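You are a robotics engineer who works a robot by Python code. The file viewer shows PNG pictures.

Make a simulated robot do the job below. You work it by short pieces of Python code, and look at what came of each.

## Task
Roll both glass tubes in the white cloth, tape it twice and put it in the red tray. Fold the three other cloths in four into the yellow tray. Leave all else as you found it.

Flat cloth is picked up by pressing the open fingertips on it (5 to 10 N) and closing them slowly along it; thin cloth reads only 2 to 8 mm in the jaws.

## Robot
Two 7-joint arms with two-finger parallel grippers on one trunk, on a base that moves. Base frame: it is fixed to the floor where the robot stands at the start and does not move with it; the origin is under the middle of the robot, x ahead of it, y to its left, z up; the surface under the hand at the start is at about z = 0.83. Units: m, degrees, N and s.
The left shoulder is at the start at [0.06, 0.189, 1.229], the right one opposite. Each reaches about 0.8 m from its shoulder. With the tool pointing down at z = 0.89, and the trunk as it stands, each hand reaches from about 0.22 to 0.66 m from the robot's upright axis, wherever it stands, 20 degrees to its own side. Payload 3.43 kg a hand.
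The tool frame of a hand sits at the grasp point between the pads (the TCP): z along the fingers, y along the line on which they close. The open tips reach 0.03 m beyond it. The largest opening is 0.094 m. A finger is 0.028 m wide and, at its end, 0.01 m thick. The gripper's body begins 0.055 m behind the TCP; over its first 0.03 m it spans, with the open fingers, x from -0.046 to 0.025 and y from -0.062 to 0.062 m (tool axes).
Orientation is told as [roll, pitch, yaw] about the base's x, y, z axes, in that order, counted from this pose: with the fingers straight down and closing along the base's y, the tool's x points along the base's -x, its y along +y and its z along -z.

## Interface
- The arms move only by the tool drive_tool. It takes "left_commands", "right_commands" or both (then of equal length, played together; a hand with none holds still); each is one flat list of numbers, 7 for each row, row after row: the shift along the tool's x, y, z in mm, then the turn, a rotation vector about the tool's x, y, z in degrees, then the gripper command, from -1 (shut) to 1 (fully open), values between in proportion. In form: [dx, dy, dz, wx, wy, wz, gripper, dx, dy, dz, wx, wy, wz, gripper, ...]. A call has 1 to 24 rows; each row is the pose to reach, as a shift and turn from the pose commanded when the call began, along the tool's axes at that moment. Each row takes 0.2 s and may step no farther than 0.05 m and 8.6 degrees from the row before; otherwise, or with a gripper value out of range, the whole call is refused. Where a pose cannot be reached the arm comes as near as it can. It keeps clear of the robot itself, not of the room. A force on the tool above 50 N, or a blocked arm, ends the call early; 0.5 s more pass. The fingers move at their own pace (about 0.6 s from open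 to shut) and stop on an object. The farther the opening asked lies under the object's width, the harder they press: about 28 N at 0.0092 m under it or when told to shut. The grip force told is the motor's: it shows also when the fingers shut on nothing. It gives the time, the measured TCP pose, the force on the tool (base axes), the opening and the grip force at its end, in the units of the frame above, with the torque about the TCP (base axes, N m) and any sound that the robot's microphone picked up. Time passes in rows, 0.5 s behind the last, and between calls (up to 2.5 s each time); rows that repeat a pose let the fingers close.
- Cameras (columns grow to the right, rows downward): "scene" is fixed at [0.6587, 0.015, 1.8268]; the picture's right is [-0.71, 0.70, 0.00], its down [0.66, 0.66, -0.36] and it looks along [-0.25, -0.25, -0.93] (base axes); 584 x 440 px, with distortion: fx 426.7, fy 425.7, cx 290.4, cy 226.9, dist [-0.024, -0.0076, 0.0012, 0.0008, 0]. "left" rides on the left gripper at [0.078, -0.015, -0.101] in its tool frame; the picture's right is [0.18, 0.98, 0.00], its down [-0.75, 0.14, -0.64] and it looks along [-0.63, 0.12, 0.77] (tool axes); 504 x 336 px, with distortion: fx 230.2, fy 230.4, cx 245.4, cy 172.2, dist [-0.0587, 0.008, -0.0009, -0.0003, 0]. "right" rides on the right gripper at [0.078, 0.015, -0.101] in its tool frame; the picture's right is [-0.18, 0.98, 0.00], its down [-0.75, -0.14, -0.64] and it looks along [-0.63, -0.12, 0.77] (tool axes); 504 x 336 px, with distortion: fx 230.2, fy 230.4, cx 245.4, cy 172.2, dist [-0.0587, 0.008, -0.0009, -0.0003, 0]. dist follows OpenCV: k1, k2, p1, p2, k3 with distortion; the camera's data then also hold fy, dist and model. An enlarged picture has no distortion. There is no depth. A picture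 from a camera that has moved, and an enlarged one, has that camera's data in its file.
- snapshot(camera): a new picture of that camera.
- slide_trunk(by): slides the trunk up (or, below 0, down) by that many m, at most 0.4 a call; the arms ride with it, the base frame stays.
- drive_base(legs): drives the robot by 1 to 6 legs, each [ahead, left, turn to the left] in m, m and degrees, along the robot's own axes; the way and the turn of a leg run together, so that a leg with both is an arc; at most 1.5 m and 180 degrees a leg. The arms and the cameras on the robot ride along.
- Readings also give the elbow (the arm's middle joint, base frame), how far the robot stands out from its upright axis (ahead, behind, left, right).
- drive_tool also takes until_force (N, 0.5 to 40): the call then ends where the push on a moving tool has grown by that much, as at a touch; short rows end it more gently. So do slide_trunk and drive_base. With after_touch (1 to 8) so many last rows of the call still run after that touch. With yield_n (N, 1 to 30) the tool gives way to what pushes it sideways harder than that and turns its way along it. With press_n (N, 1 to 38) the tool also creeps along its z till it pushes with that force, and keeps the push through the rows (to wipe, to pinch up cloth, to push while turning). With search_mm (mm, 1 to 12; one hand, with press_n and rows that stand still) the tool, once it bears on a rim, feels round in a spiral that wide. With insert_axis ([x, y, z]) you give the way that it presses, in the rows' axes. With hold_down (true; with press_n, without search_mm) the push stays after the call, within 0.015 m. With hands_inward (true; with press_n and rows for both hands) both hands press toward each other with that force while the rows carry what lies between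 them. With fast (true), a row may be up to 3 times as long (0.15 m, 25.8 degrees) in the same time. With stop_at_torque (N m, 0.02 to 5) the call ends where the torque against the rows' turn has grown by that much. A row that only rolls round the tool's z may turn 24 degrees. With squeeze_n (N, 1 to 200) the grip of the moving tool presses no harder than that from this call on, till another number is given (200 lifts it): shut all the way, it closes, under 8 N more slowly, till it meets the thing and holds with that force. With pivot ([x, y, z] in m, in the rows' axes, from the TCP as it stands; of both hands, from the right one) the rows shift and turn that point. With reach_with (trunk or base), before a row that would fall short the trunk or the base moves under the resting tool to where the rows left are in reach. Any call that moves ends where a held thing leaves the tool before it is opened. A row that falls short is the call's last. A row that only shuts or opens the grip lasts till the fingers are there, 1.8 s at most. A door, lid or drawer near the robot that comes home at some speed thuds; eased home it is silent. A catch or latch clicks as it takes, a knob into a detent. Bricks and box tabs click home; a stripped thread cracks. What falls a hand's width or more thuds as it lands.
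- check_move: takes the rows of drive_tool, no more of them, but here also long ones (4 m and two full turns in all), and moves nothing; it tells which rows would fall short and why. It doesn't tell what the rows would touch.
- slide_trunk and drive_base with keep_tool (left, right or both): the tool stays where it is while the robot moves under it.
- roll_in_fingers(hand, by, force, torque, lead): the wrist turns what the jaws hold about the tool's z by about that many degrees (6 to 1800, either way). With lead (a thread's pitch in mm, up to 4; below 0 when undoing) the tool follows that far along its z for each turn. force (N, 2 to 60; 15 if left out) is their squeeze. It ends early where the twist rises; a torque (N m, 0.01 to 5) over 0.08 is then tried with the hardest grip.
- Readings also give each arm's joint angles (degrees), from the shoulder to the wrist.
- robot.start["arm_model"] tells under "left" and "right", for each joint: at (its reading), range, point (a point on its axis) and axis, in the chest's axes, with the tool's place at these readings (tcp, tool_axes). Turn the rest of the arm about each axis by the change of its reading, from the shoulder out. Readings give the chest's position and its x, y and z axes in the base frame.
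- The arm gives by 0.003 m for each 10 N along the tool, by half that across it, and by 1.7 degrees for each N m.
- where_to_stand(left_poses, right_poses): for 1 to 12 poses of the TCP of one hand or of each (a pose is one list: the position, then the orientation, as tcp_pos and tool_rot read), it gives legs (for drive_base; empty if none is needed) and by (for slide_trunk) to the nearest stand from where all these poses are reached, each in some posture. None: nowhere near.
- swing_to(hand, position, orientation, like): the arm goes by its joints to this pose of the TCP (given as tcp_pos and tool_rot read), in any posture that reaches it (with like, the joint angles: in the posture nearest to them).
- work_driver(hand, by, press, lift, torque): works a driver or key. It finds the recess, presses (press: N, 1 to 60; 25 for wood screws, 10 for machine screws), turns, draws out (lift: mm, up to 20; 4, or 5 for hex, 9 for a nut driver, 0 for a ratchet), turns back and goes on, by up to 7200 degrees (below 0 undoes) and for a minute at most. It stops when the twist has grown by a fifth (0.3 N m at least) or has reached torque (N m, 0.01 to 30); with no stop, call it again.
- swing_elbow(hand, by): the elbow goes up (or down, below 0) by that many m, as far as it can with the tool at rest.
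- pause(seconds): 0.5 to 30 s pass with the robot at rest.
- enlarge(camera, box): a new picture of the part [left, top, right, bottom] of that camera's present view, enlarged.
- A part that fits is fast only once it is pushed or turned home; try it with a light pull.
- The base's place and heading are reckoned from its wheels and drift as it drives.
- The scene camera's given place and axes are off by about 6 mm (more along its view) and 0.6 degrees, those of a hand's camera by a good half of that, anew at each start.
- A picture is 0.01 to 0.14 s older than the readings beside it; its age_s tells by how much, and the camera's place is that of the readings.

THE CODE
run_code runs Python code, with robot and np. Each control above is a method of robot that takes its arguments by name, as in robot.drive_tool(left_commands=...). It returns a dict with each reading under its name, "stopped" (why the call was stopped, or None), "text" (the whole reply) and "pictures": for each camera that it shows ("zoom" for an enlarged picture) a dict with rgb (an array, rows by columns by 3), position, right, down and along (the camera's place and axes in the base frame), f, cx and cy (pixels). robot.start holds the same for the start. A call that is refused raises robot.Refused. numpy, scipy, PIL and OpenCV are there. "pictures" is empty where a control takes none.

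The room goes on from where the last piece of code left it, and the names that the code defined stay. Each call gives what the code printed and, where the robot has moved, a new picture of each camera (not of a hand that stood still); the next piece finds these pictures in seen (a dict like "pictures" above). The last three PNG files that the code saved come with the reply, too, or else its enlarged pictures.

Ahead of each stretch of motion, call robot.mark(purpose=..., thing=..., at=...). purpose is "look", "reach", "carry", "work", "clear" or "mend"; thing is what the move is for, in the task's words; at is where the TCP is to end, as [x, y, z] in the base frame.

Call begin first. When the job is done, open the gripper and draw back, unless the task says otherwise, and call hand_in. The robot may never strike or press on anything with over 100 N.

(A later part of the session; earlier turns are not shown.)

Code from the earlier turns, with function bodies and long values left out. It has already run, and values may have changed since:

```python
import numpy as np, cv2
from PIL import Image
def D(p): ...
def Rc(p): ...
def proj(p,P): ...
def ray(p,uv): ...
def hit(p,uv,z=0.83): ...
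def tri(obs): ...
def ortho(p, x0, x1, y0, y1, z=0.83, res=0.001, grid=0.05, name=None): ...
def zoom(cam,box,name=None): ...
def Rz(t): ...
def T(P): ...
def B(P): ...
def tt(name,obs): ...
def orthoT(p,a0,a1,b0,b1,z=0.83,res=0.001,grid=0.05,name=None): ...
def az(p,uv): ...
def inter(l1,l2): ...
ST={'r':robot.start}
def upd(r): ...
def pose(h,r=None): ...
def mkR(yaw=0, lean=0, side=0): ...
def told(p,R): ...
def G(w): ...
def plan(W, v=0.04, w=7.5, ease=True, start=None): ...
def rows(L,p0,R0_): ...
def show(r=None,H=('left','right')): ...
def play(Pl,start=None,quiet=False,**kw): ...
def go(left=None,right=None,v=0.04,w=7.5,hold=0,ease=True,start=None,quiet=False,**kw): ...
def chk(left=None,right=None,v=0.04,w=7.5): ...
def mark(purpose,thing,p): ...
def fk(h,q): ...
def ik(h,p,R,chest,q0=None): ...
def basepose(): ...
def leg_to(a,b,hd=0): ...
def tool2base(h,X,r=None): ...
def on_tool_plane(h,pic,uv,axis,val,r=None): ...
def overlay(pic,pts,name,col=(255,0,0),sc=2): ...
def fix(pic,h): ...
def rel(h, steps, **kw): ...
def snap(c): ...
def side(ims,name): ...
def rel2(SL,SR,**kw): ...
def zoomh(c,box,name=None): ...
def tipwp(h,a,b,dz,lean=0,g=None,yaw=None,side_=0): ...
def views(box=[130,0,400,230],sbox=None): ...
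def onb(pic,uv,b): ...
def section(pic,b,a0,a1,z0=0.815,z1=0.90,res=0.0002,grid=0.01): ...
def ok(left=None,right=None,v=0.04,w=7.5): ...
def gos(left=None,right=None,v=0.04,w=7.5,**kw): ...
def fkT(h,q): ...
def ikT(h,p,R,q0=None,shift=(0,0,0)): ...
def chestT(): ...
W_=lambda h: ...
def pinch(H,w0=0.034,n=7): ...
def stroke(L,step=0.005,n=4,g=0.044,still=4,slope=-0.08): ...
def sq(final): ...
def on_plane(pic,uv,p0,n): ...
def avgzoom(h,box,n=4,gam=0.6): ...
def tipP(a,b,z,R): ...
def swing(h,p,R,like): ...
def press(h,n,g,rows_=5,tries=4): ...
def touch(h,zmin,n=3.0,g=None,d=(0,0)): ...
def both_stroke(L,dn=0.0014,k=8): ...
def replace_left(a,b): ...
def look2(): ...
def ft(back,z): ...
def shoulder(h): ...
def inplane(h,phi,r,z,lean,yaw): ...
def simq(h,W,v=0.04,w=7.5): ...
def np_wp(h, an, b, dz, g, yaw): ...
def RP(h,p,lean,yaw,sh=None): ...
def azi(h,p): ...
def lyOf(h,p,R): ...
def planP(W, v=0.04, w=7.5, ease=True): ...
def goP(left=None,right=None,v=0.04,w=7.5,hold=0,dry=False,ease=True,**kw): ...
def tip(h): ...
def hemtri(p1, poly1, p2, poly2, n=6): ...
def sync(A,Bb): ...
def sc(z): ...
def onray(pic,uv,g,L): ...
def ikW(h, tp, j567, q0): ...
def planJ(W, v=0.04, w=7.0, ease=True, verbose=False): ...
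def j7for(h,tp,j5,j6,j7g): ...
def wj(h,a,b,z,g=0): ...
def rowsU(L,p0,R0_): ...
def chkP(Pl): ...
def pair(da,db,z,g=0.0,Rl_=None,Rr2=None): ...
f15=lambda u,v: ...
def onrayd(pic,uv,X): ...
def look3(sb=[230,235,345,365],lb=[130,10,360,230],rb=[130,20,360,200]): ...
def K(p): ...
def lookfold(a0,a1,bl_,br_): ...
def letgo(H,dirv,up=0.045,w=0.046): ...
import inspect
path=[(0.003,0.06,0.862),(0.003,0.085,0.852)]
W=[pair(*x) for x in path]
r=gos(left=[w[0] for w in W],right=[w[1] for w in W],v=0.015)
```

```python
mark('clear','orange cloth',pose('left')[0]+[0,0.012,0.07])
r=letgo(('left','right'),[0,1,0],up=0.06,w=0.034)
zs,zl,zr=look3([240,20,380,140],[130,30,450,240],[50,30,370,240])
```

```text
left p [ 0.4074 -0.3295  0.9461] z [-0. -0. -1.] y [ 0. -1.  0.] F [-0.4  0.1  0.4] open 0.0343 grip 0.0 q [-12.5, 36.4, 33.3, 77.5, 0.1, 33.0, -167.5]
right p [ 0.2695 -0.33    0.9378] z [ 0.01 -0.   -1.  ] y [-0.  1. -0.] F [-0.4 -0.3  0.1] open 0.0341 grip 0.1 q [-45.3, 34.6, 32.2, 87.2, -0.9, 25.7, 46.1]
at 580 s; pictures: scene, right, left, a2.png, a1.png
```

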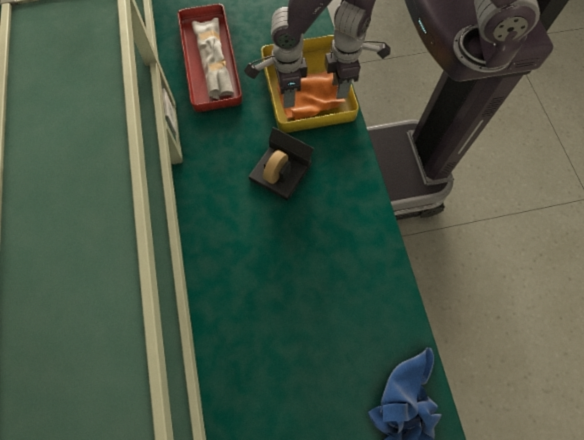

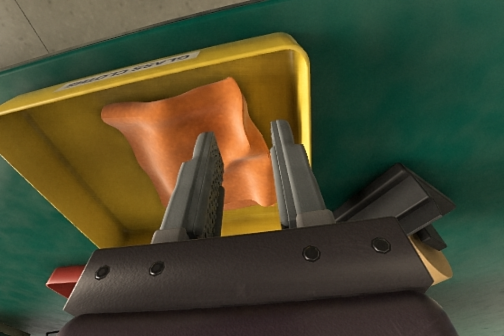

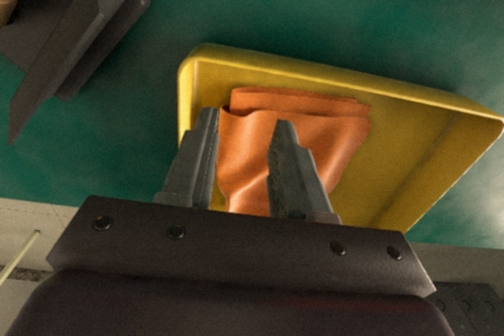

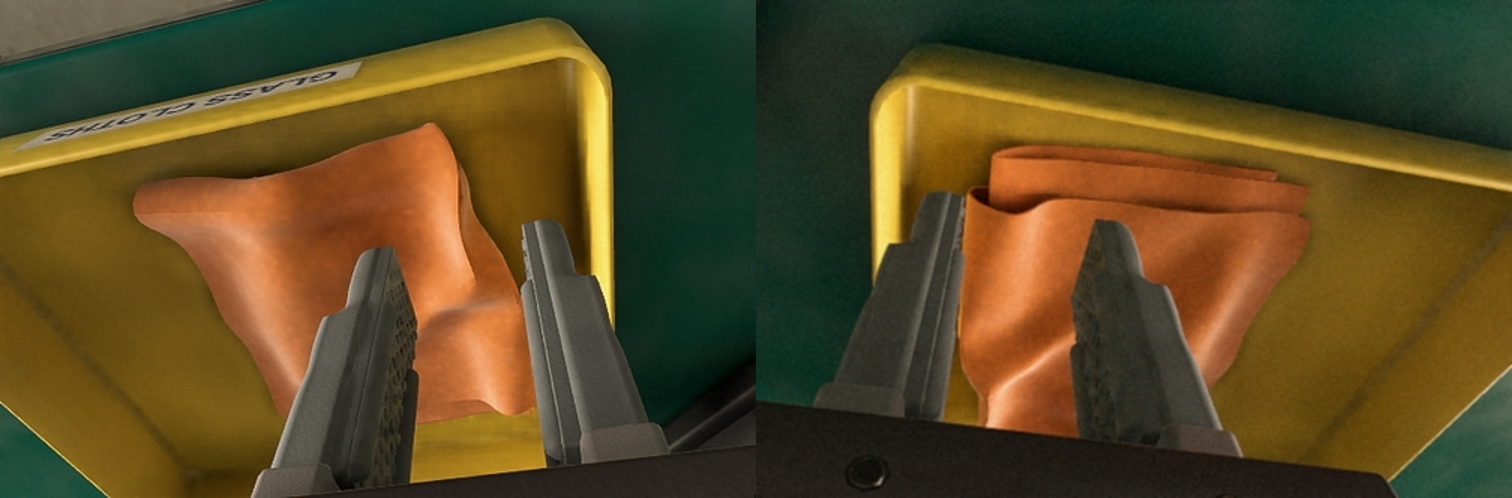

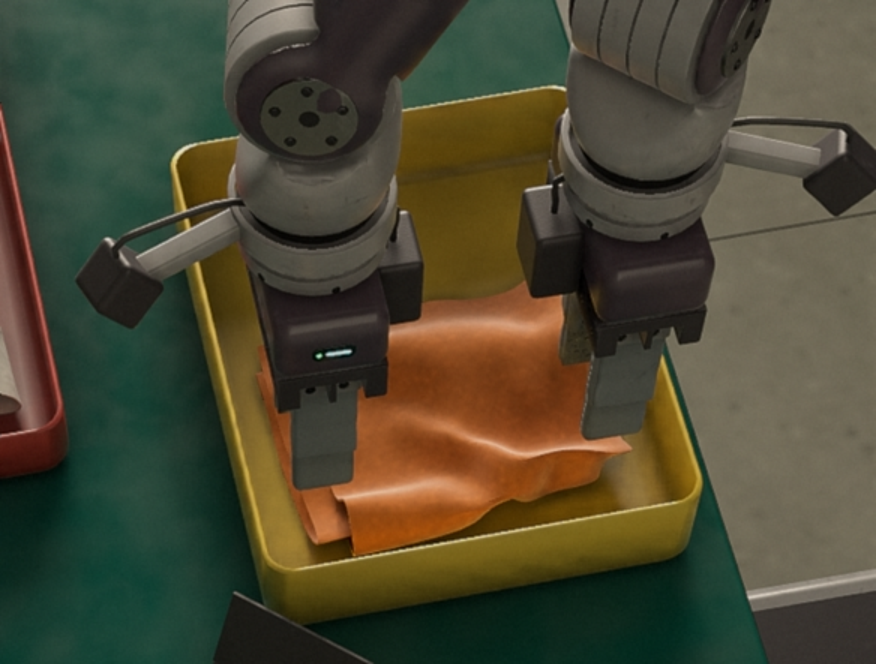

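```python
zb=sc(zoom('scene',[350,340,470,440]))
Image.fromarray(zb['rgb']).resize((1168,int(1168*zb['rgb'].shape[0]/zb['rgb'].shape[1]))).save('a1.png')
print(zb['rgb'].shape)
orthoT(zb,0.15,0.45,0.30,0.58,z=0.85,res=0.0004,grid=0.02).save('a2.png')
print(basepose(), shoulder('left'), shoulder('right'))
```

```text
(443, 584, 3)
(array([-0.0777, -0.4261]), np.float64(0.06226381912601653)) [-0.0143 -0.236   1.1104] [-0.0133 -0.6137  1.1109]
at 580 s; pictures: a1.png, a2.png
```

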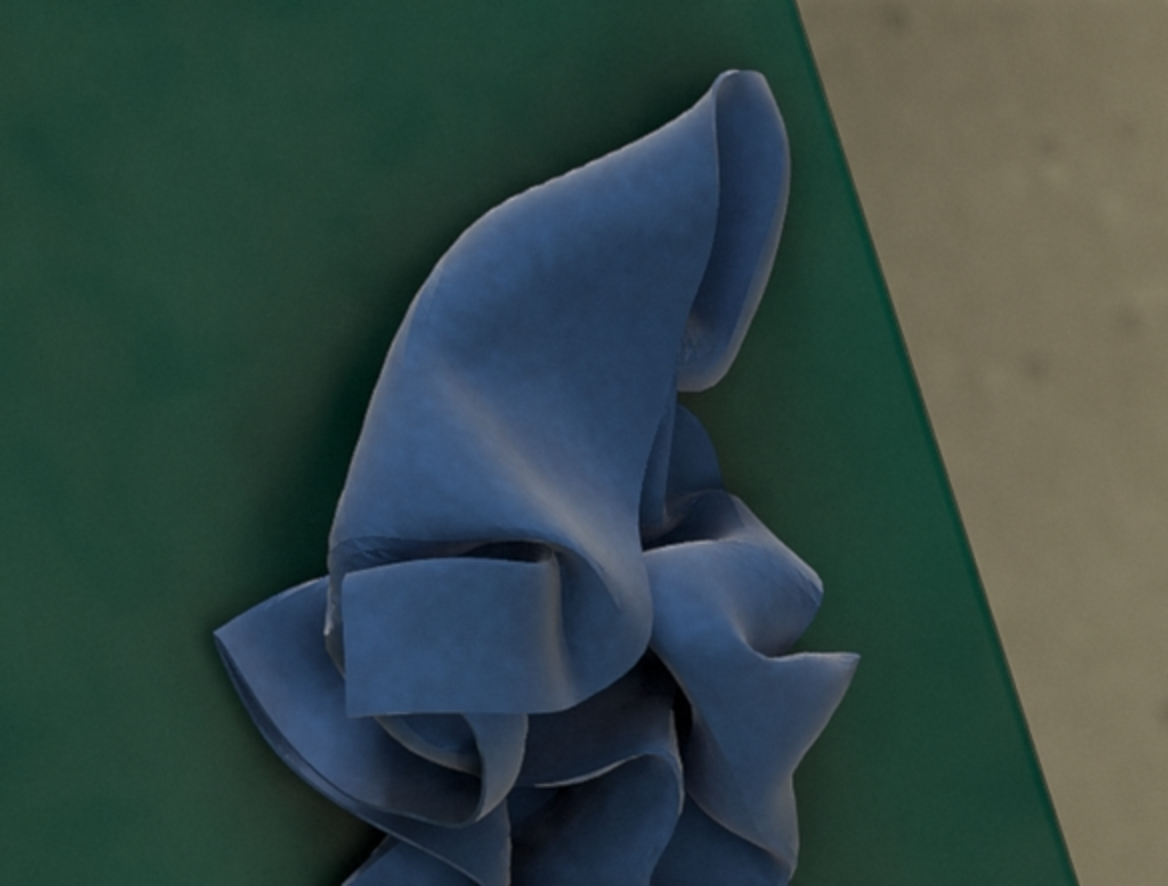

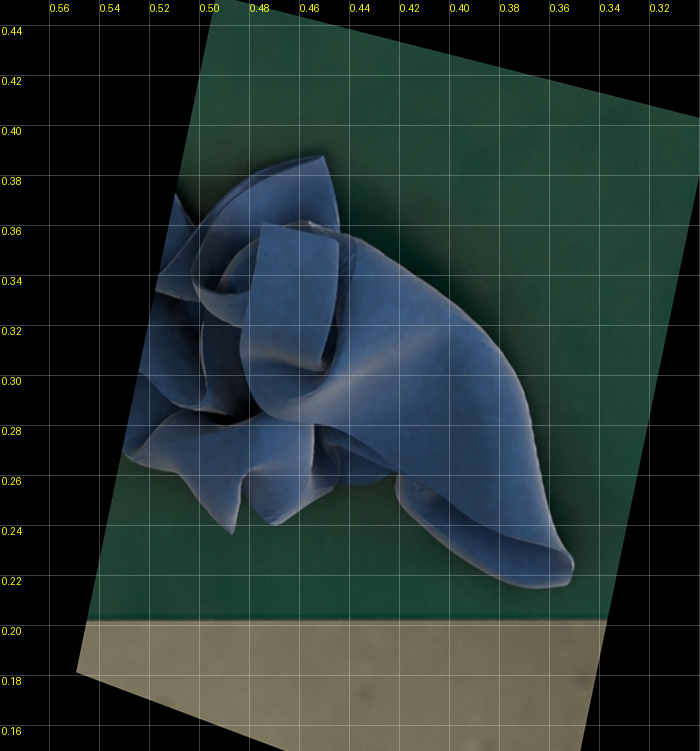

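```python
mark('clear','orange cloth',pose('left')[0]+[0,0,0.095])
r=upd(robot.slide_trunk(by=0.095)); show(r)
bp=basepose()[0]; Dl=np.array([-0.04-bp[0],0.18-bp[1],0])
tL=np.array([0.35,0.50,1.04])-Dl; tR=np.array([0.36,0.10,1.08])-Dl
Pl=goP(left=[(tL,0,-90,0.04)],right=[(tR,50,azi('right',tR),0.024)],dry=True)
print(shoulder('left'))
```

```text
left p [ 0.4082 -0.3295  1.0412] z [-0.01 -0.   -1.  ] y [ 0. -1.  0.] F [-0.4  0.2  0.4] open 0.0343 grip 0.0 q [-12.6, 36.4, 33.3, 77.4, 0.1, 33.1, -167.5]
right p [ 0.2703 -0.3298  1.032 ] z [ 0.01 -0.   -1.  ] y [-0.  1. -0.] F [-0.6 -0.4  0.4] open 0.0341 grip 0.2 q [-45.3, 35.0, 31.6, 87.5, -0.9, 25.6, 46.1]
13 rows: every row is in reach
[-0.0136 -0.2354  1.2048]
at 582 s; pictures: scene, right, left
```

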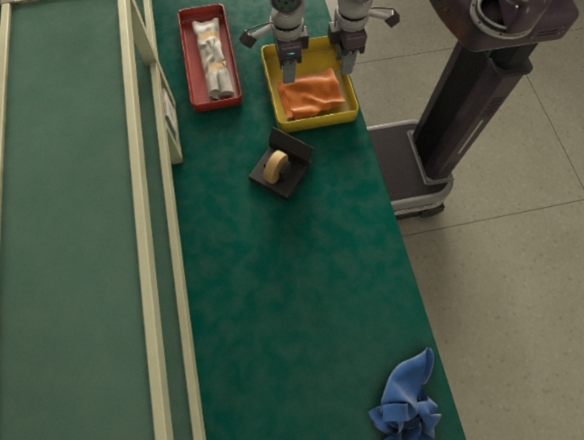

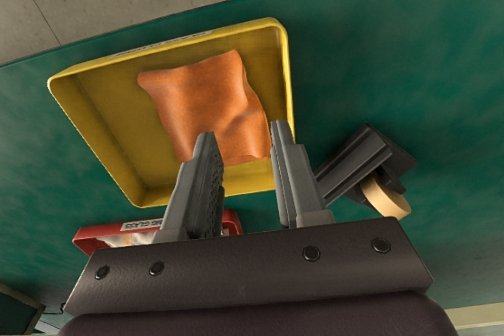

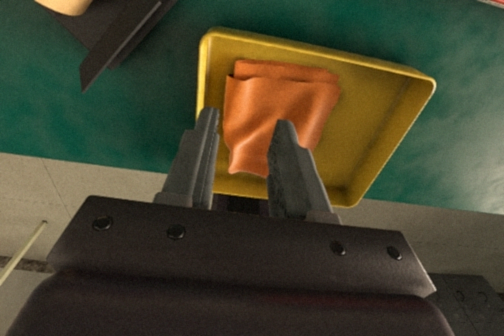

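```python
zo=sc(zoom('scene',[250,30,370,135])); 
mark('reach','blue cloth',np.array([0.35,0.50,1.07]))
r=play(Pl)
r=upd(robot.drive_base(legs=[leg_to(-0.04,0.18,0)])); show(r); print(basepose())
zs=sc(zoom('scene',[250,30,370,135])); 
Lp=snap('left'); zl=zoomh('left',[140,30,400,200]); Rp_=snap('right')
side([Image.fromarray(zs['rgb']),orthoT(zs,0.2,0.47,-0.58,-0.26,z=0.84,res=0.0006,grid=0.02)],'a1.png')
Image.fromarray(zl['rgb']).resize((1008,664)).save('a2.png'); print(zl['rgb'].shape)
```

```text
left p [ 0.3111 -0.1055  1.0702] z [ 0.  0. -1.] y [ 1. -0.  0.] F [0.  0.1 0.4] open 0.0403 grip 0.1 q [21.8, 17.8, 43.1, 94.2, 0.0, 24.7, -112.0]
right p [ 0.2995 -0.5131  1.1005] z [ 0.73  0.23 -0.64] y [-0.3   0.95  0.  ] F [-0.8 -0.  -0.1] open 0.0251 grip 0.1 q [-18.1, -16.0, 80.0, 111.3, 0.6, -45.2, 0.0]
left p [0.3411 0.5127 1.0702] z [ 0.  0. -1.] y [1.   0.01 0.  ] F [-0.2 -0.1  0.5] open 0.0403 grip 0.1 q [21.8, 17.8, 43.1, 94.2, -0.1, 24.7, -112.0]
right p [0.3324 0.1055 1.1007] z [ 0.73  0.24 -0.65] y [-0.31  0.95  0.  ] F [-0.7 -0.2  0.2] open 0.0251 grip 0.0 q [-18.2, -16.0, 79.9, 111.2, 0.8, -45.1, 0.0]
(array([-0.0431,  0.1914]), np.float64(0.5622638191260165))
(332, 504, 3)
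at 590 s; pictures: scene, right, left, a1.png, a2.png
```

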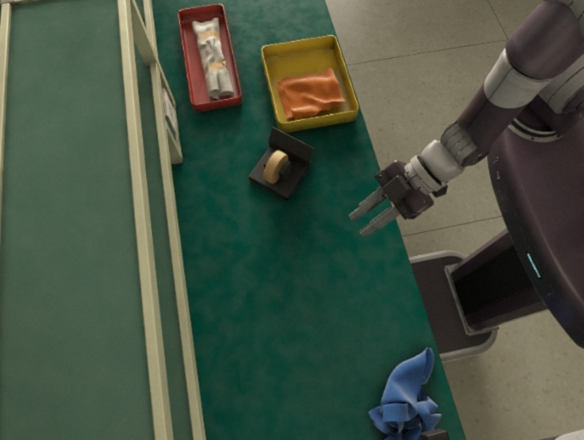

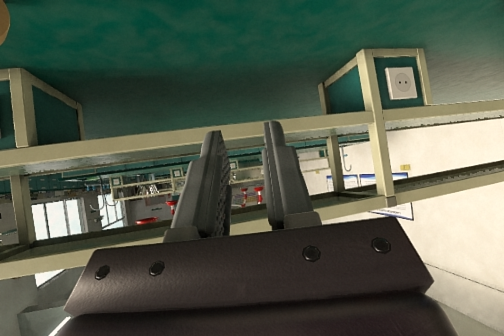

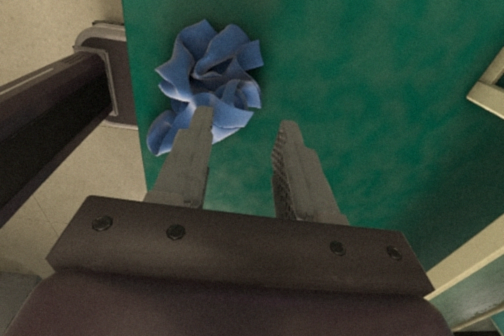

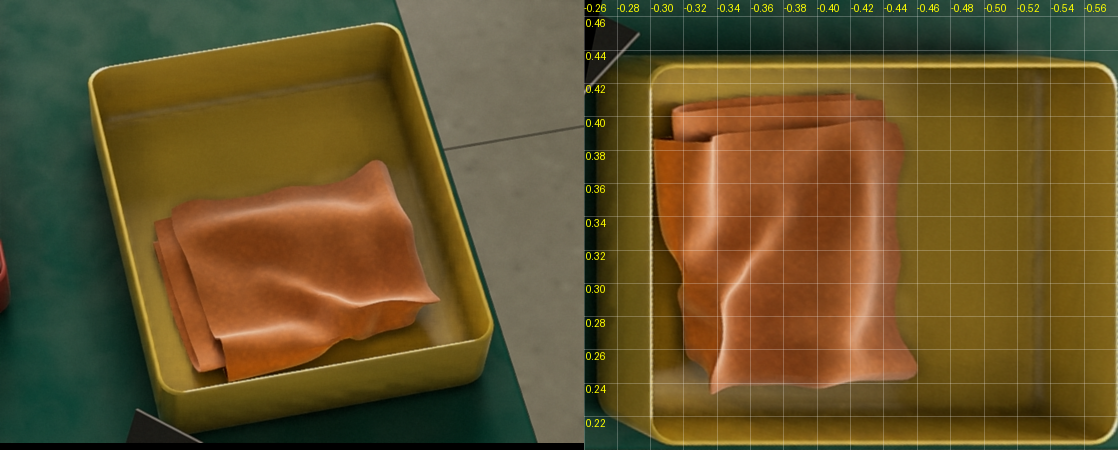

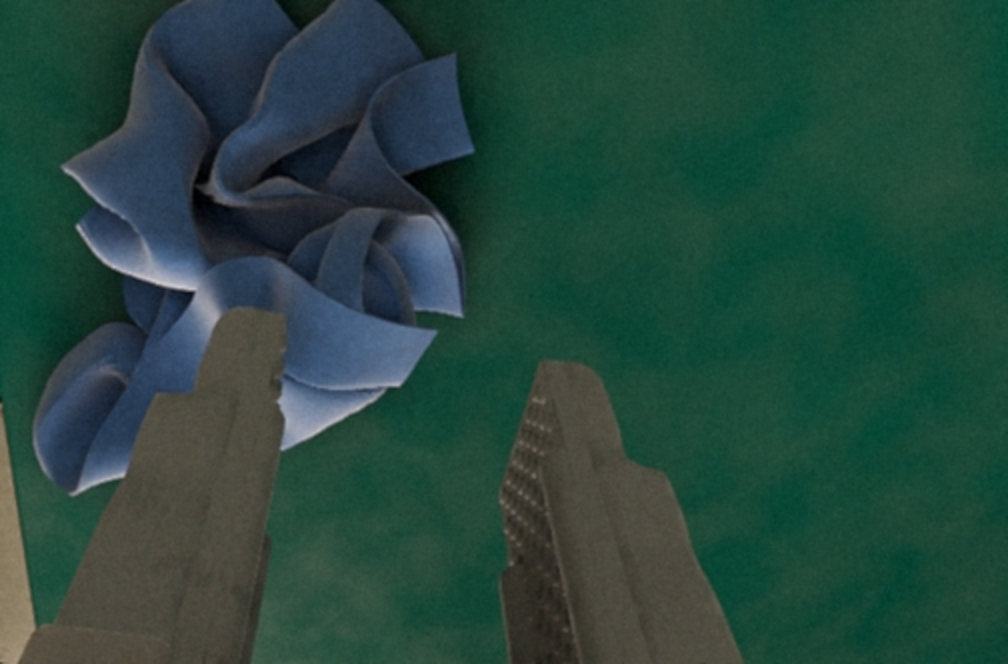

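```python
h2=lambda u,v:((u+0.5)/2-0.5,(v+0.5)/2-0.5)
zb2=sc(zoom('scene',[350,340,470,440]))
for n,a_,b_ in [('top corner',(347,716),(437,330)),('fold end',(344,575),(401,386)),('second',(217,633),(464,317)),('near pt',(859,655),(63,166)),('near pt2',(822,590),(77,228)),('tip',(735,70),(73,494)),('hemA',(565,712),(265,257))]:
    tt(n,[(zb,h2(*a_)),(zl,h2(*b_))])
z2=zoomh('left',[205,30,295,130]); print(z2['rgb'].shape)
Image.fromarray(z2['rgb']).resize((z2['rgb'].shape[1]*2,z2['rgb'].shape[0]*2)).save('a1.png')
z3=zoomh('left',[140,10,280,150]); Image.fromarray(z3['rgb']).resize((z3['rgb'].shape[1]*2,z3['rgb'].shape[0]*2)).save('a2.png')
orthoT(z3,0.2,0.44,0.36,0.62,z=0.84,res=0.0003,grid=0.02).save('a3.png')
```

```text
top corner [0.3663 0.4679 0.8996] [array([ 7.2, -6.9]), array([ 6.3, -2.2])]
fold end [0.3582 0.4404 0.8929] [array([ 5.9, -4.8]), array([ 4.6, -1.4])]
second [0.3826 0.4498 0.8433] [array([ 5.6, -5.9]), array([ 4.5, -1.7])]
near pt [0.2364 0.4855 0.8682] [array([11.7, -2. ]), array([8.7, 1. ])]
near pt2 [0.2429 0.4692 0.8773] [array([12.1, -2.4]), array([8.9, 0.7])]
tip [0.2296 0.3514 0.8743] [array([ 1.9, -0.4]), array([1.2, 0. ])]
hemA [0.3102 0.4784 0.8891] [array([16.7, -9.1]), array([13.1, -2. ])]
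(332, 504, 3)
at 590 s; pictures: a1.png, a2.png, a3.png
```

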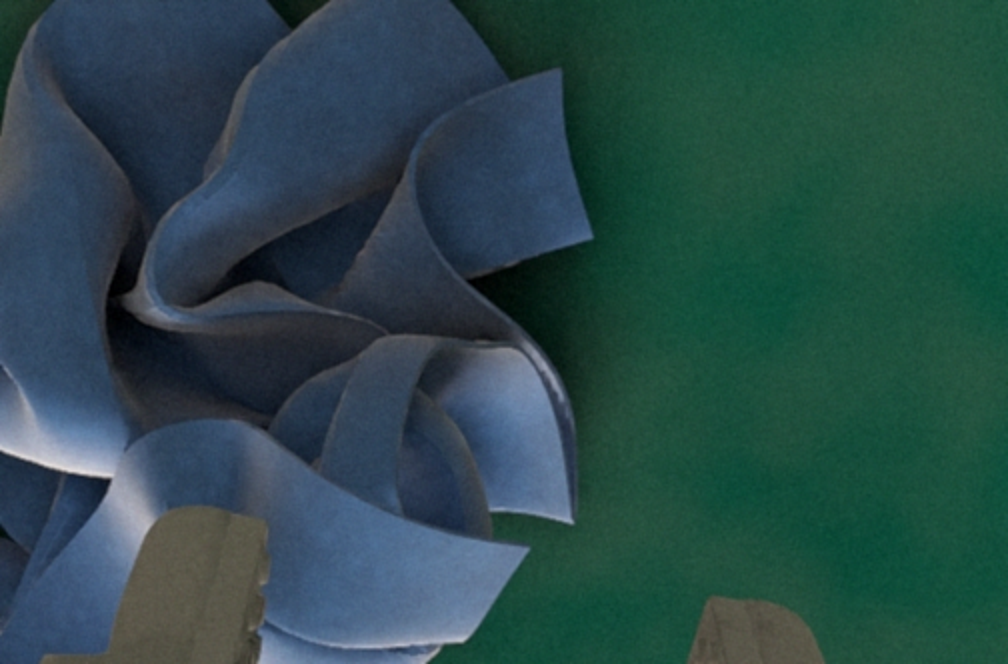

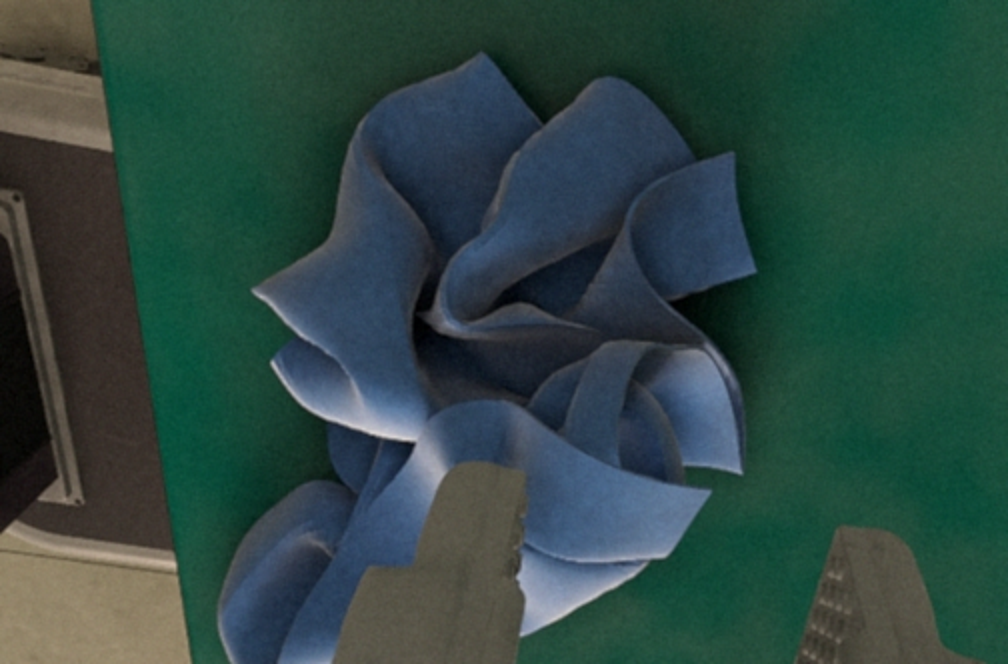

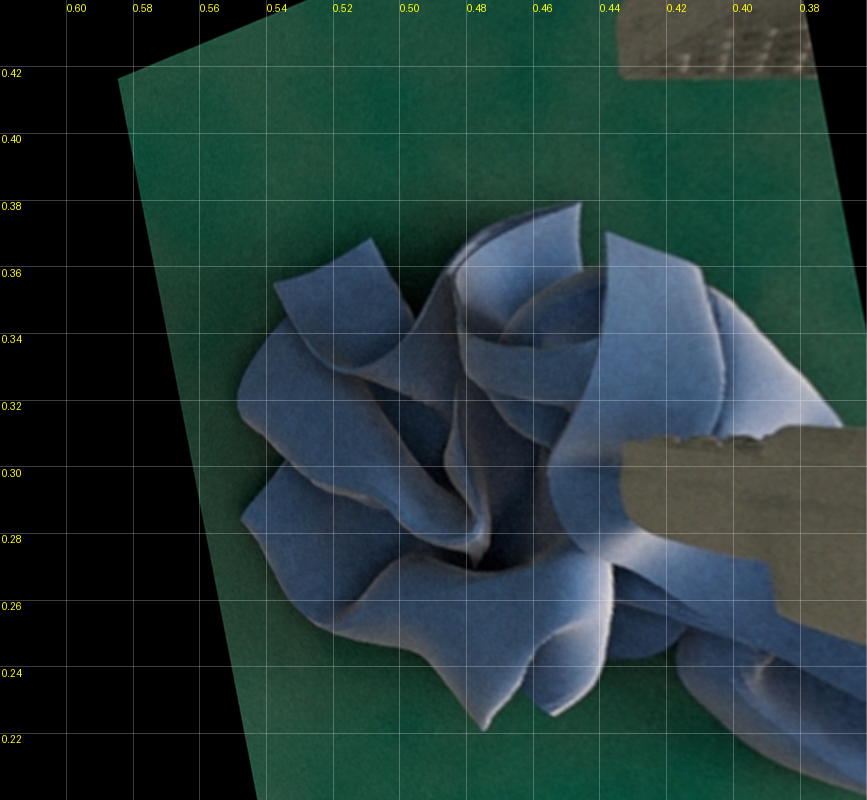

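```python
hemtri(zb,[h2(375,717),h2(420,755),h2(480,775)],z2,[h2(492,540),h2(487,490),h2(470,445),h2(440,405),h2(420,390),h2(380,365)],n=4)
hemtri(zb,[h2(467,715),h2(482,770),h2(480,815)],z2,[h2(398,515),h2(402,440),h2(415,380),h2(440,345)],n=3)
print(robot.start['arm_model']['left'].keys() if isinstance(robot.start['arm_model']['left'],dict) else '')
for j in robot.start['arm_model']['left']['joints'] if 'joints' in robot.start['arm_model']['left'] else []: print(j['range'])
q0=np.array(ST['r']['left_joint angles'])
for yaw in (-180,0,-160,20):
  for th in (50,60):
    R=Rz(yaw-(-180 if yaw<-90 else 0))@mkR(-180 if yaw<-90 else 0,0,-th); p=np.array([0.356,0.452,0.895])-R[:,2]*0.03
    print(yaw,th,R[:,2].round(2),R[:,0].round(2),[np.round(x,1) for x in ikT('left',p,R,q0)])
```

```text
[187. 358.] [0.357 0.471 0.884] 27.2
[203. 371.] [0.355 0.477 0.899] 23.0
[220. 381.] [0.353 0.481 0.912] 12.9
[240. 387.] [0.35  0.484 0.929] 0.2
[233. 357.] [0.336 0.479 0.865] 0.2
[240. 382.] [0.338 0.489 0.874] 0.3
[240. 407.] [0.341 0.497 0.885] 16.1
dict_keys(['at', 'range', 'point', 'axis', 'slides', 'tcp', 'tool_axes'])
-180 50 [ 0.   -0.77 -0.64] [ 1.  0. -0.] [array([  36.,   76.,   20.,   66., -136.,  -62.,  -74.]), np.float64(0.0)]
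-180 60 [ 0.   -0.87 -0.5 ] [ 1.  0. -0.] [array([  38.,   86.,   16.,   56., -136.,  -75.,  -73.]), np.float64(0.0)]
0 50 [ 0.   -0.77 -0.64] [-1.  0.  0.] [array([ 35.,  89., -12.,  92.,  49.,  53., -80.]), np.float64(13.4)]
0 60 [ 0.   -0.87 -0.5 ] [-1.  0.  0.] [array([ 37.,  90., -12.,  94.,  53.,  53., -84.]), np.float64(40.4)]
-160 50 [ 0.26 -0.72 -0.64] [ 0.94  0.34 -0.  ] [array([  40.,   70.,   26.,   77., -116.,  -52.,  -82.]), np.float64(0.0)]
-160 60 [ 0.3  -0.81 -0.5 ] [ 0.94  0.34 -0.  ] [array([  44.,   77.,   25.,   69., -118.,  -64.,  -81.]), np.float64(0.0)]
20 50 [ 0.26 -0.72 -0.64] [-0.94 -0.34  0.  ] [array([ 40.,  67.,  32.,  73.,  63.,  53., -81.]), np.float64(0.0)]
20 60 [ 0.3  -0.81 -0.5 ] [-0.94 -0.34  0.  ] [array([ 42.,  91., -12., 100.,  69.,  53., -90.]), np.float64(23.0)]
at 590 s; pictures: none, as the robot has not moved
```

```python
print(robot.start['arm_model']['left']['range'])
for yw in (0,5,10,15):
  for th in (40,45,50):
    R=Rz(yw)@mkR(0,0,-th); out=[]
    for t_ in ([0.352,0.495,0.905],[0.356,0.452,0.895]):
        p=np.array(t_)-R[:,2]*0.03; q,e=ikT('left',p,R,q0); out.append((np.round(q),round(e,1)))
    print(yw,th,out)
R=Rz(10)@mkR(0,0,-45); p=np.array([0.352,0.495,0.905])-R[:,2]*0.03; p2=np.array([0.356,0.452,0.895])-R[:,2]*0.03
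chk(left=[(p,R,0.03),(p2,R,0.03)])
```

```text
[[-129.0, 129.0], [-18.0, 155.0], [-26.0, 95.0], [2.0, 147.0], [-164.0, 164.0], [-115.0, 55.0], [-172.0, 172.0]]
0 40 [(array([ 38.,  71.,  17.,  74.,  39.,  53., -72.]), 0.0), (array([ 33.,  64.,  33.,  66.,  44.,  51., -72.]), 0.0)]
0 45 [(array([ 39.,  86., -12.,  90.,  42.,  53., -76.]), 9.4), (array([ 34.,  88., -12.,  91.,  46.,  53., -77.]), 0.2)]
0 50 [(array([ 40.,  87., -12.,  91.,  44.,  53., -78.]), 22.5), (array([ 35.,  89., -12.,  92.,  49.,  53., -80.]), 13.4)]
5 40 [(array([ 39.,  64.,  31.,  66.,  42.,  53., -70.]), 0.0), (array([ 34.,  62.,  35.,  68.,  48.,  48., -73.]), 0.0)]
5 45 [(array([ 40.,  87., -12.,  91.,  45.,  53., -76.]), 4.3), (array([ 36.,  70.,  24.,  72.,  49.,  53., -75.]), 0.0)]
5 50 [(array([ 41.,  87., -12.,  92.,  48.,  53., -79.]), 17.4), (array([ 37.,  89., -12.,  93.,  52.,  53., -80.]), 8.4)]
10 40 [(array([ 40.,  62.,  34.,  68.,  46.,  50., -71.]), 0.0), (array([ 35.,  60.,  38.,  69.,  53.,  47., -74.]), 0.0)]
10 45 [(array([ 42.,  79.,   2.,  85.,  48.,  53., -76.]), 0.0), (array([ 37.,  64.,  35.,  67.,  53.,  52., -75.]), 0.0)]
10 50 [(array([ 43.,  87., -12.,  94.,  51.,  53., -79.]), 12.3), (array([ 38.,  89., -12.,  95.,  56.,  53., -82.]), 3.5)]
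15 40 [(array([ 41.,  60.,  36.,  69.,  51.,  48., -72.]), 0.0), (array([ 35.,  58.,  41.,  71.,  58.,  45., -76.]), 0.0)]
15 45 [(array([ 43.,  66.,  29.,  71.,  51.,  53., -74.]), 0.0), (array([ 37.,  62.,  38.,  68.,  58.,  50., -76.]), 0.0)]
15 50 [(array([ 44.,  87., -12.,  95.,  55.,  53., -80.]), 7.2), (array([ 39.,  80.,   7.,  86.,  60.,  53., -82.]), 0.0)]
17 rows: every row is in reach
at 590 s; pictures: scene
```

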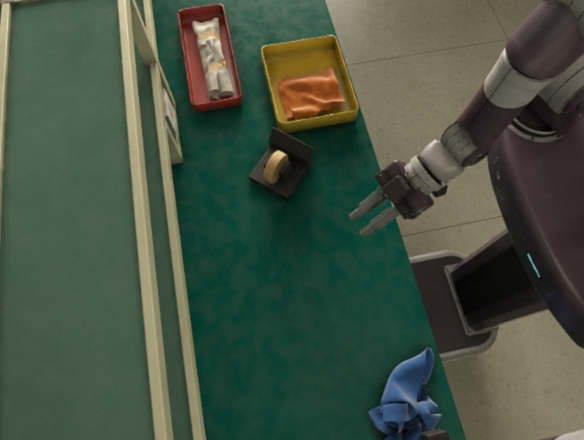

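```python
RG=Rz(10)@mkR(0,0,-42)
def wpR(t_,R,g): return (np.array(t_,float)-R[:,2]*0.03,R,g)
W=[wpR([0.350,0.50,0.918],RG,0.03)]
mark('reach','blue cloth',W[-1][0])
r=gos(left=W,v=0.035,w=7.5)
zs=sc(zoom('scene',[350,340,470,440])); zl=zoomh('left',[160,40,340,160])
Image.fromarray(zs['rgb']).resize((1168,886)).save('a1.png'); Image.fromarray(zl['rgb']).resize((1008,664)).save('a2.png')
```

```text
16 rows: every row is in reach
left p [0.3471 0.5199 0.9399] z [ 0.12 -0.66 -0.75] y [-0.13  0.73 -0.67] F [0.  0.  0.5] open 0.0312 grip 0.0 q [41.4, 60.2, 34.8, 66.6, 44.9, 53.4, -70.6]
at 593 s; pictures: scene, left, a1.png, a2.png
```

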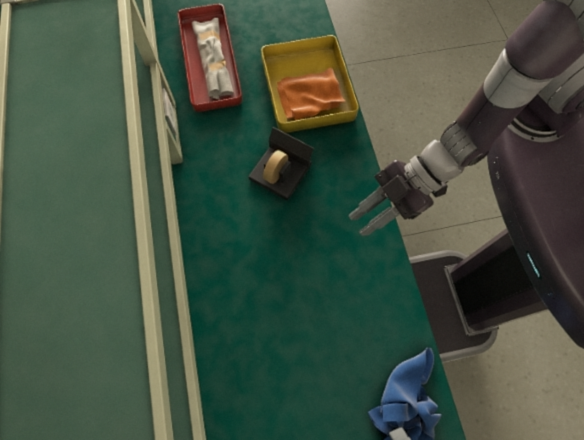

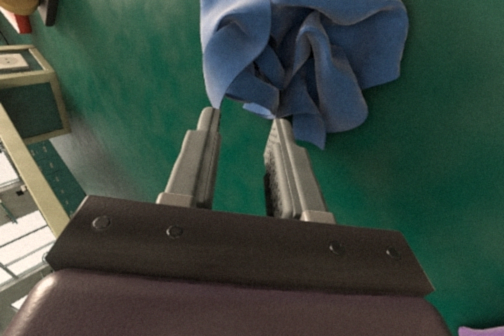

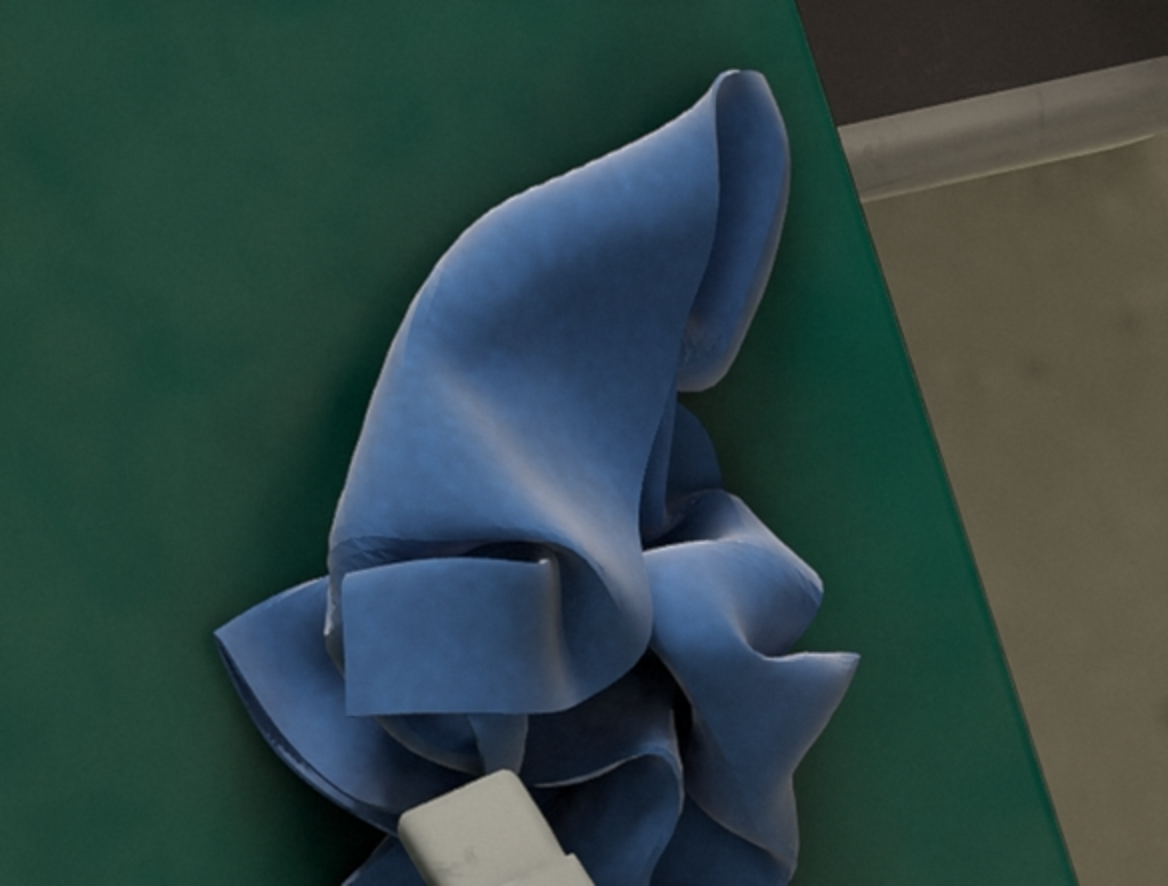

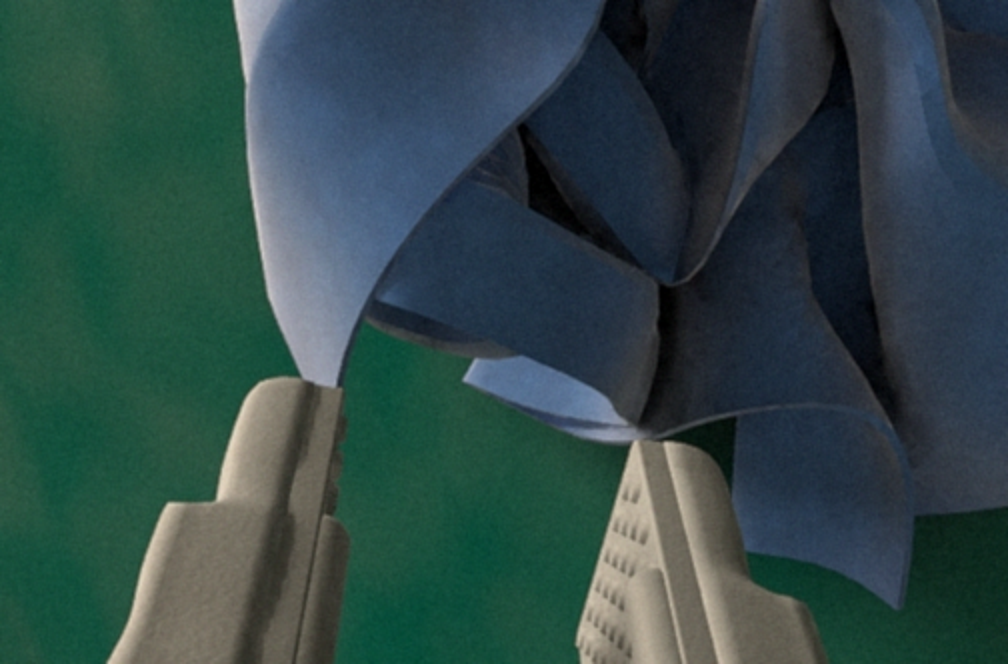

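```python
tt('fold end',[(z2,h2(467,642)),(zl,h2(268,300))])
tt('second',[(z2,h2(574,523)),(zl,h2(463,380))])
tt('third a',[(z2,h2(561,68)),(zl,h2(900,608))])
hemtri(zl,[h2(340,385),h2(352,335),h2(385,265),h2(440,195),h2(520,120)],z2,[h2(530,547),h2(440,530),h2(360,497),h2(300,460),h2(265,430),h2(200,420)],n=6)
tt('top corner',[(zs,h2(347,716)),(z2,h2(530,547))])
print(tip('left'))
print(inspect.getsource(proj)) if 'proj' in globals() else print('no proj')
```

```text
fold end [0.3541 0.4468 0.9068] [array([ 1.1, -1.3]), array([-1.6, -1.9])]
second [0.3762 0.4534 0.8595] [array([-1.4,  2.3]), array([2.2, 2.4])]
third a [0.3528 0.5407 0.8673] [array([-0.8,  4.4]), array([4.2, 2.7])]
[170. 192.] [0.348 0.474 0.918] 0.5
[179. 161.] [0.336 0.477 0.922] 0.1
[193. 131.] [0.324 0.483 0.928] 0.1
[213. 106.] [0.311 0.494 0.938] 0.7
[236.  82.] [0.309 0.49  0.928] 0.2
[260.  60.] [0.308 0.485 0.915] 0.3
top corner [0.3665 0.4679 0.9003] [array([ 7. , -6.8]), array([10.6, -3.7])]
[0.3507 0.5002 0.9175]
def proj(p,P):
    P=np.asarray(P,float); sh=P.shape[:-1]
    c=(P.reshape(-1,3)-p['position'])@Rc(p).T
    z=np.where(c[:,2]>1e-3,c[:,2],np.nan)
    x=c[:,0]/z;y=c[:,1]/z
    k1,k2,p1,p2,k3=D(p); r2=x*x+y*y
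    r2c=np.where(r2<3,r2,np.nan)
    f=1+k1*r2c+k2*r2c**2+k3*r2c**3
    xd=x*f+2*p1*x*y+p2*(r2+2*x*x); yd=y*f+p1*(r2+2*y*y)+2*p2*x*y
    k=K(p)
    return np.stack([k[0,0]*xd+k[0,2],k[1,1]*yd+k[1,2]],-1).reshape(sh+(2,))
at 593 s; pictures: none, as the robot has not moved
```

```python
def onz(pic,uv,z):
    o=T(pic['position']); d=T(ray(pic,uv)[0]); return o+d*(z-o[2])/d[2]
c0=onz(z2,h2(530,547),0.914); print(c0, proj(zl,B(c0))*2)
tg=np.array([c0[0]-0.008,c0[1]-0.017,0.910])
W=[wpR([tg[0]-0.002,0.485,0.913],RG,0.028),wpR(tg,RG,0.026)]
mark('reach','blue cloth',W[-1][0])
r=gos(left=W,v=0.014)
zs=sc(zoom('scene',[350,340,470,440])); zl2=zoomh('left',[160,40,340,160])
Image.fromarray(zs['rgb']).resize((1168,886)).save('a1.png'); Image.fromarray(zl2['rgb']).resize((1008,664)).save('a2.png')
```

```text
[0.3609 0.4718 0.914 ] [330.0599 448.5458]
5 rows: every row is in reach
left p [0.3488 0.4743 0.9328] z [ 0.11 -0.66 -0.74] y [-0.13  0.73 -0.67] F [-0.1  0.3  0.1] open 0.0253 grip 0.1 q [36.2, 57.6, 39.1, 69.7, 51.8, 49.3, -74.1]
at 595 s; pictures: scene, left, a1.png, a2.png
```

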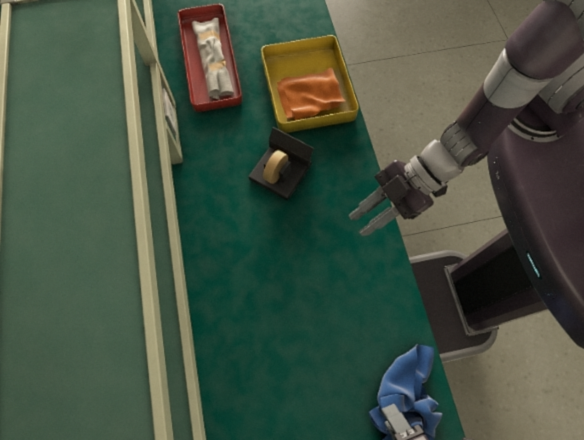

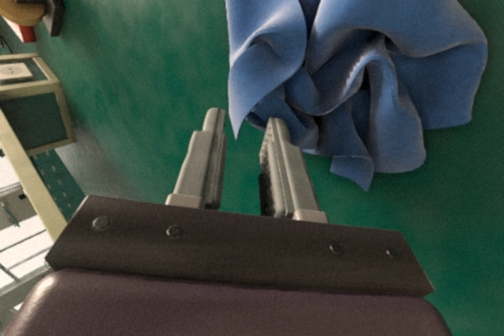

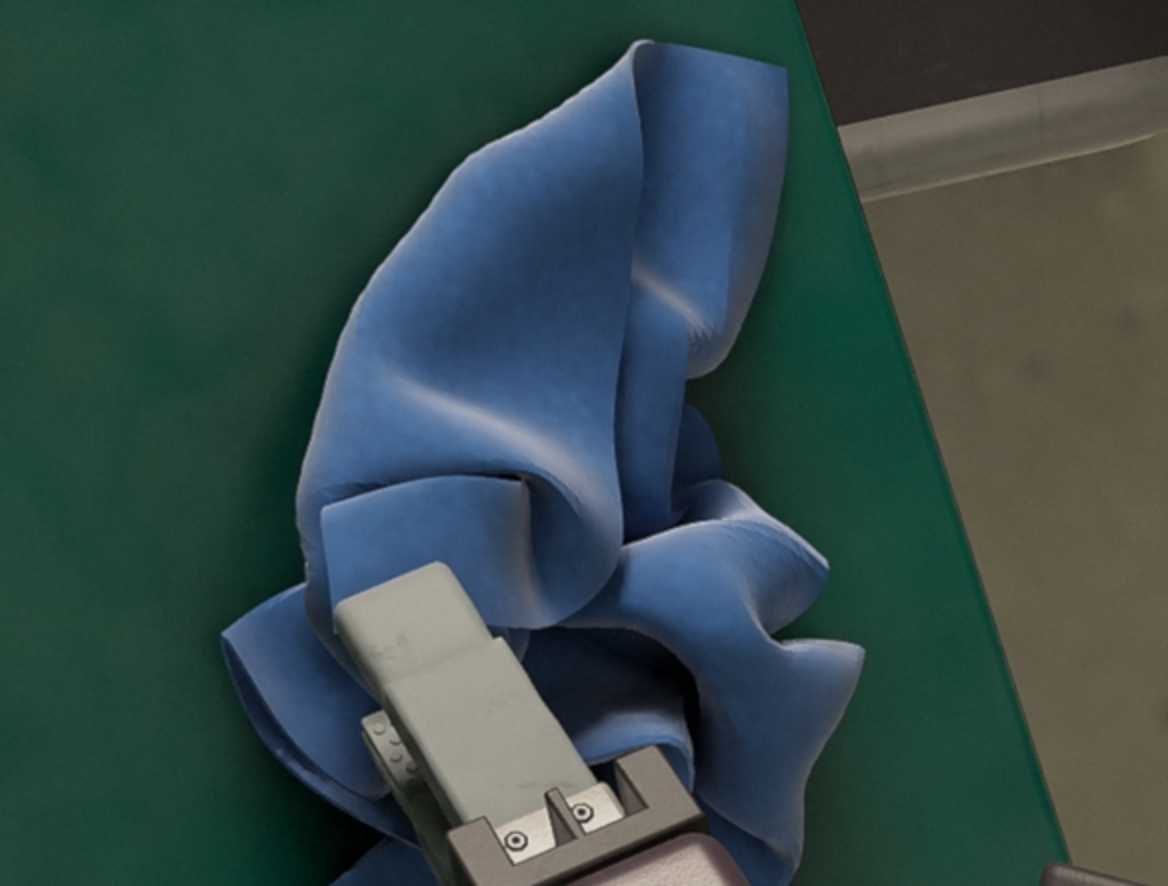

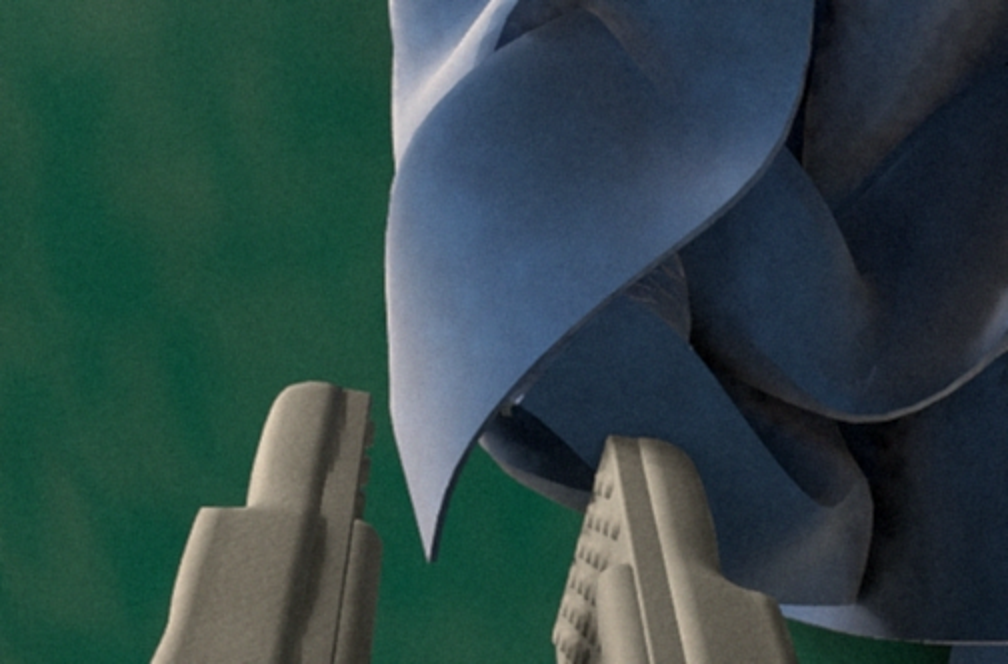

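```python
p,R=pose('left'); t_=tip('left')
f0=onz(zb,h2(344,575),0.893); f1=onz(zs,h2(323,508),0.893); print('shift',f1-f0)
for nm,uv,X in [('corner',(430,562),c0+(f1-f0)),('fold end',(392,410),np.array([0.3541,0.4468,0.9068])+(f1-f0))]:
    P=onrayd(zl2,h2(*uv),X); print(nm,P,'miss',(P-X).round(4),'tool',(R.T@(P-t_)*1000).round(1))
for uv in [(500,405),(600,305),(700,225)]:
    for L in (0.025,0.04,0.055):
        o=T(zl2['position']); d=T(ray(zl2,h2(*uv))[0]); 
    P=[o+d*s for s in (0.11,0.12,0.13,0.14)]
    print(uv,[(R.T@(x-t_)*1000).round(0) for x in P])
```

```text
shift [ 0.0008 -0.0149  0.    ]
corner [0.3587 0.4523 0.9142] miss [-0.003  -0.0046  0.0002] tool [-6.1 -4.9 -0.5]
fold end [0.3522 0.4324 0.9044] miss [-0.0027  0.0005 -0.0024] tool [  3.7 -12.1  19.2]
(500, 405) [array([ 31.,  -4., -33.]), array([ 27.,  -3., -24.]), array([ 23.,  -2., -15.]), array([18., -1., -5.])]
(600, 305) [array([ 40.,   3., -30.]), array([ 37.,   5., -21.]), array([ 33.,   6., -11.]), array([30.,  8., -2.])]
(700, 225) [array([ 47.,  10., -29.]), array([ 45.,  12., -19.]), array([ 42.,  14., -10.]), array([39., 16., -1.])]
at 595 s; pictures: none, as the robot has not moved
```

```python
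d=R@np.array([0.0,-0.007,0.017])
mark('reach','blue cloth',p+d)
r=rel('left',[(R@np.array([0,-0.004,0.004]),0.021),(R@np.array([0,-0.006,0.011]),0.02),(d,0.02)])
zs=sc(zoom('scene',[350,340,470,440])); zl2=zoomh('left',[160,40,340,160])
Image.fromarray(zs['rgb']).resize((1168,886)).save('a1.png'); Image.fromarray(zl2['rgb']).resize((1008,664)).save('a2.png')
```

```text
left p [0.3518 0.4581 0.9249] z [ 0.11 -0.66 -0.74] y [-0.13  0.73 -0.67] F [-0.1  0.3  0.4] open 0.0202 grip 0.1 q [34.0, 58.1, 40.2, 69.4, 54.6, 48.1, -75.2]
at 596 s; pictures: scene, left, a1.png, a2.png
```

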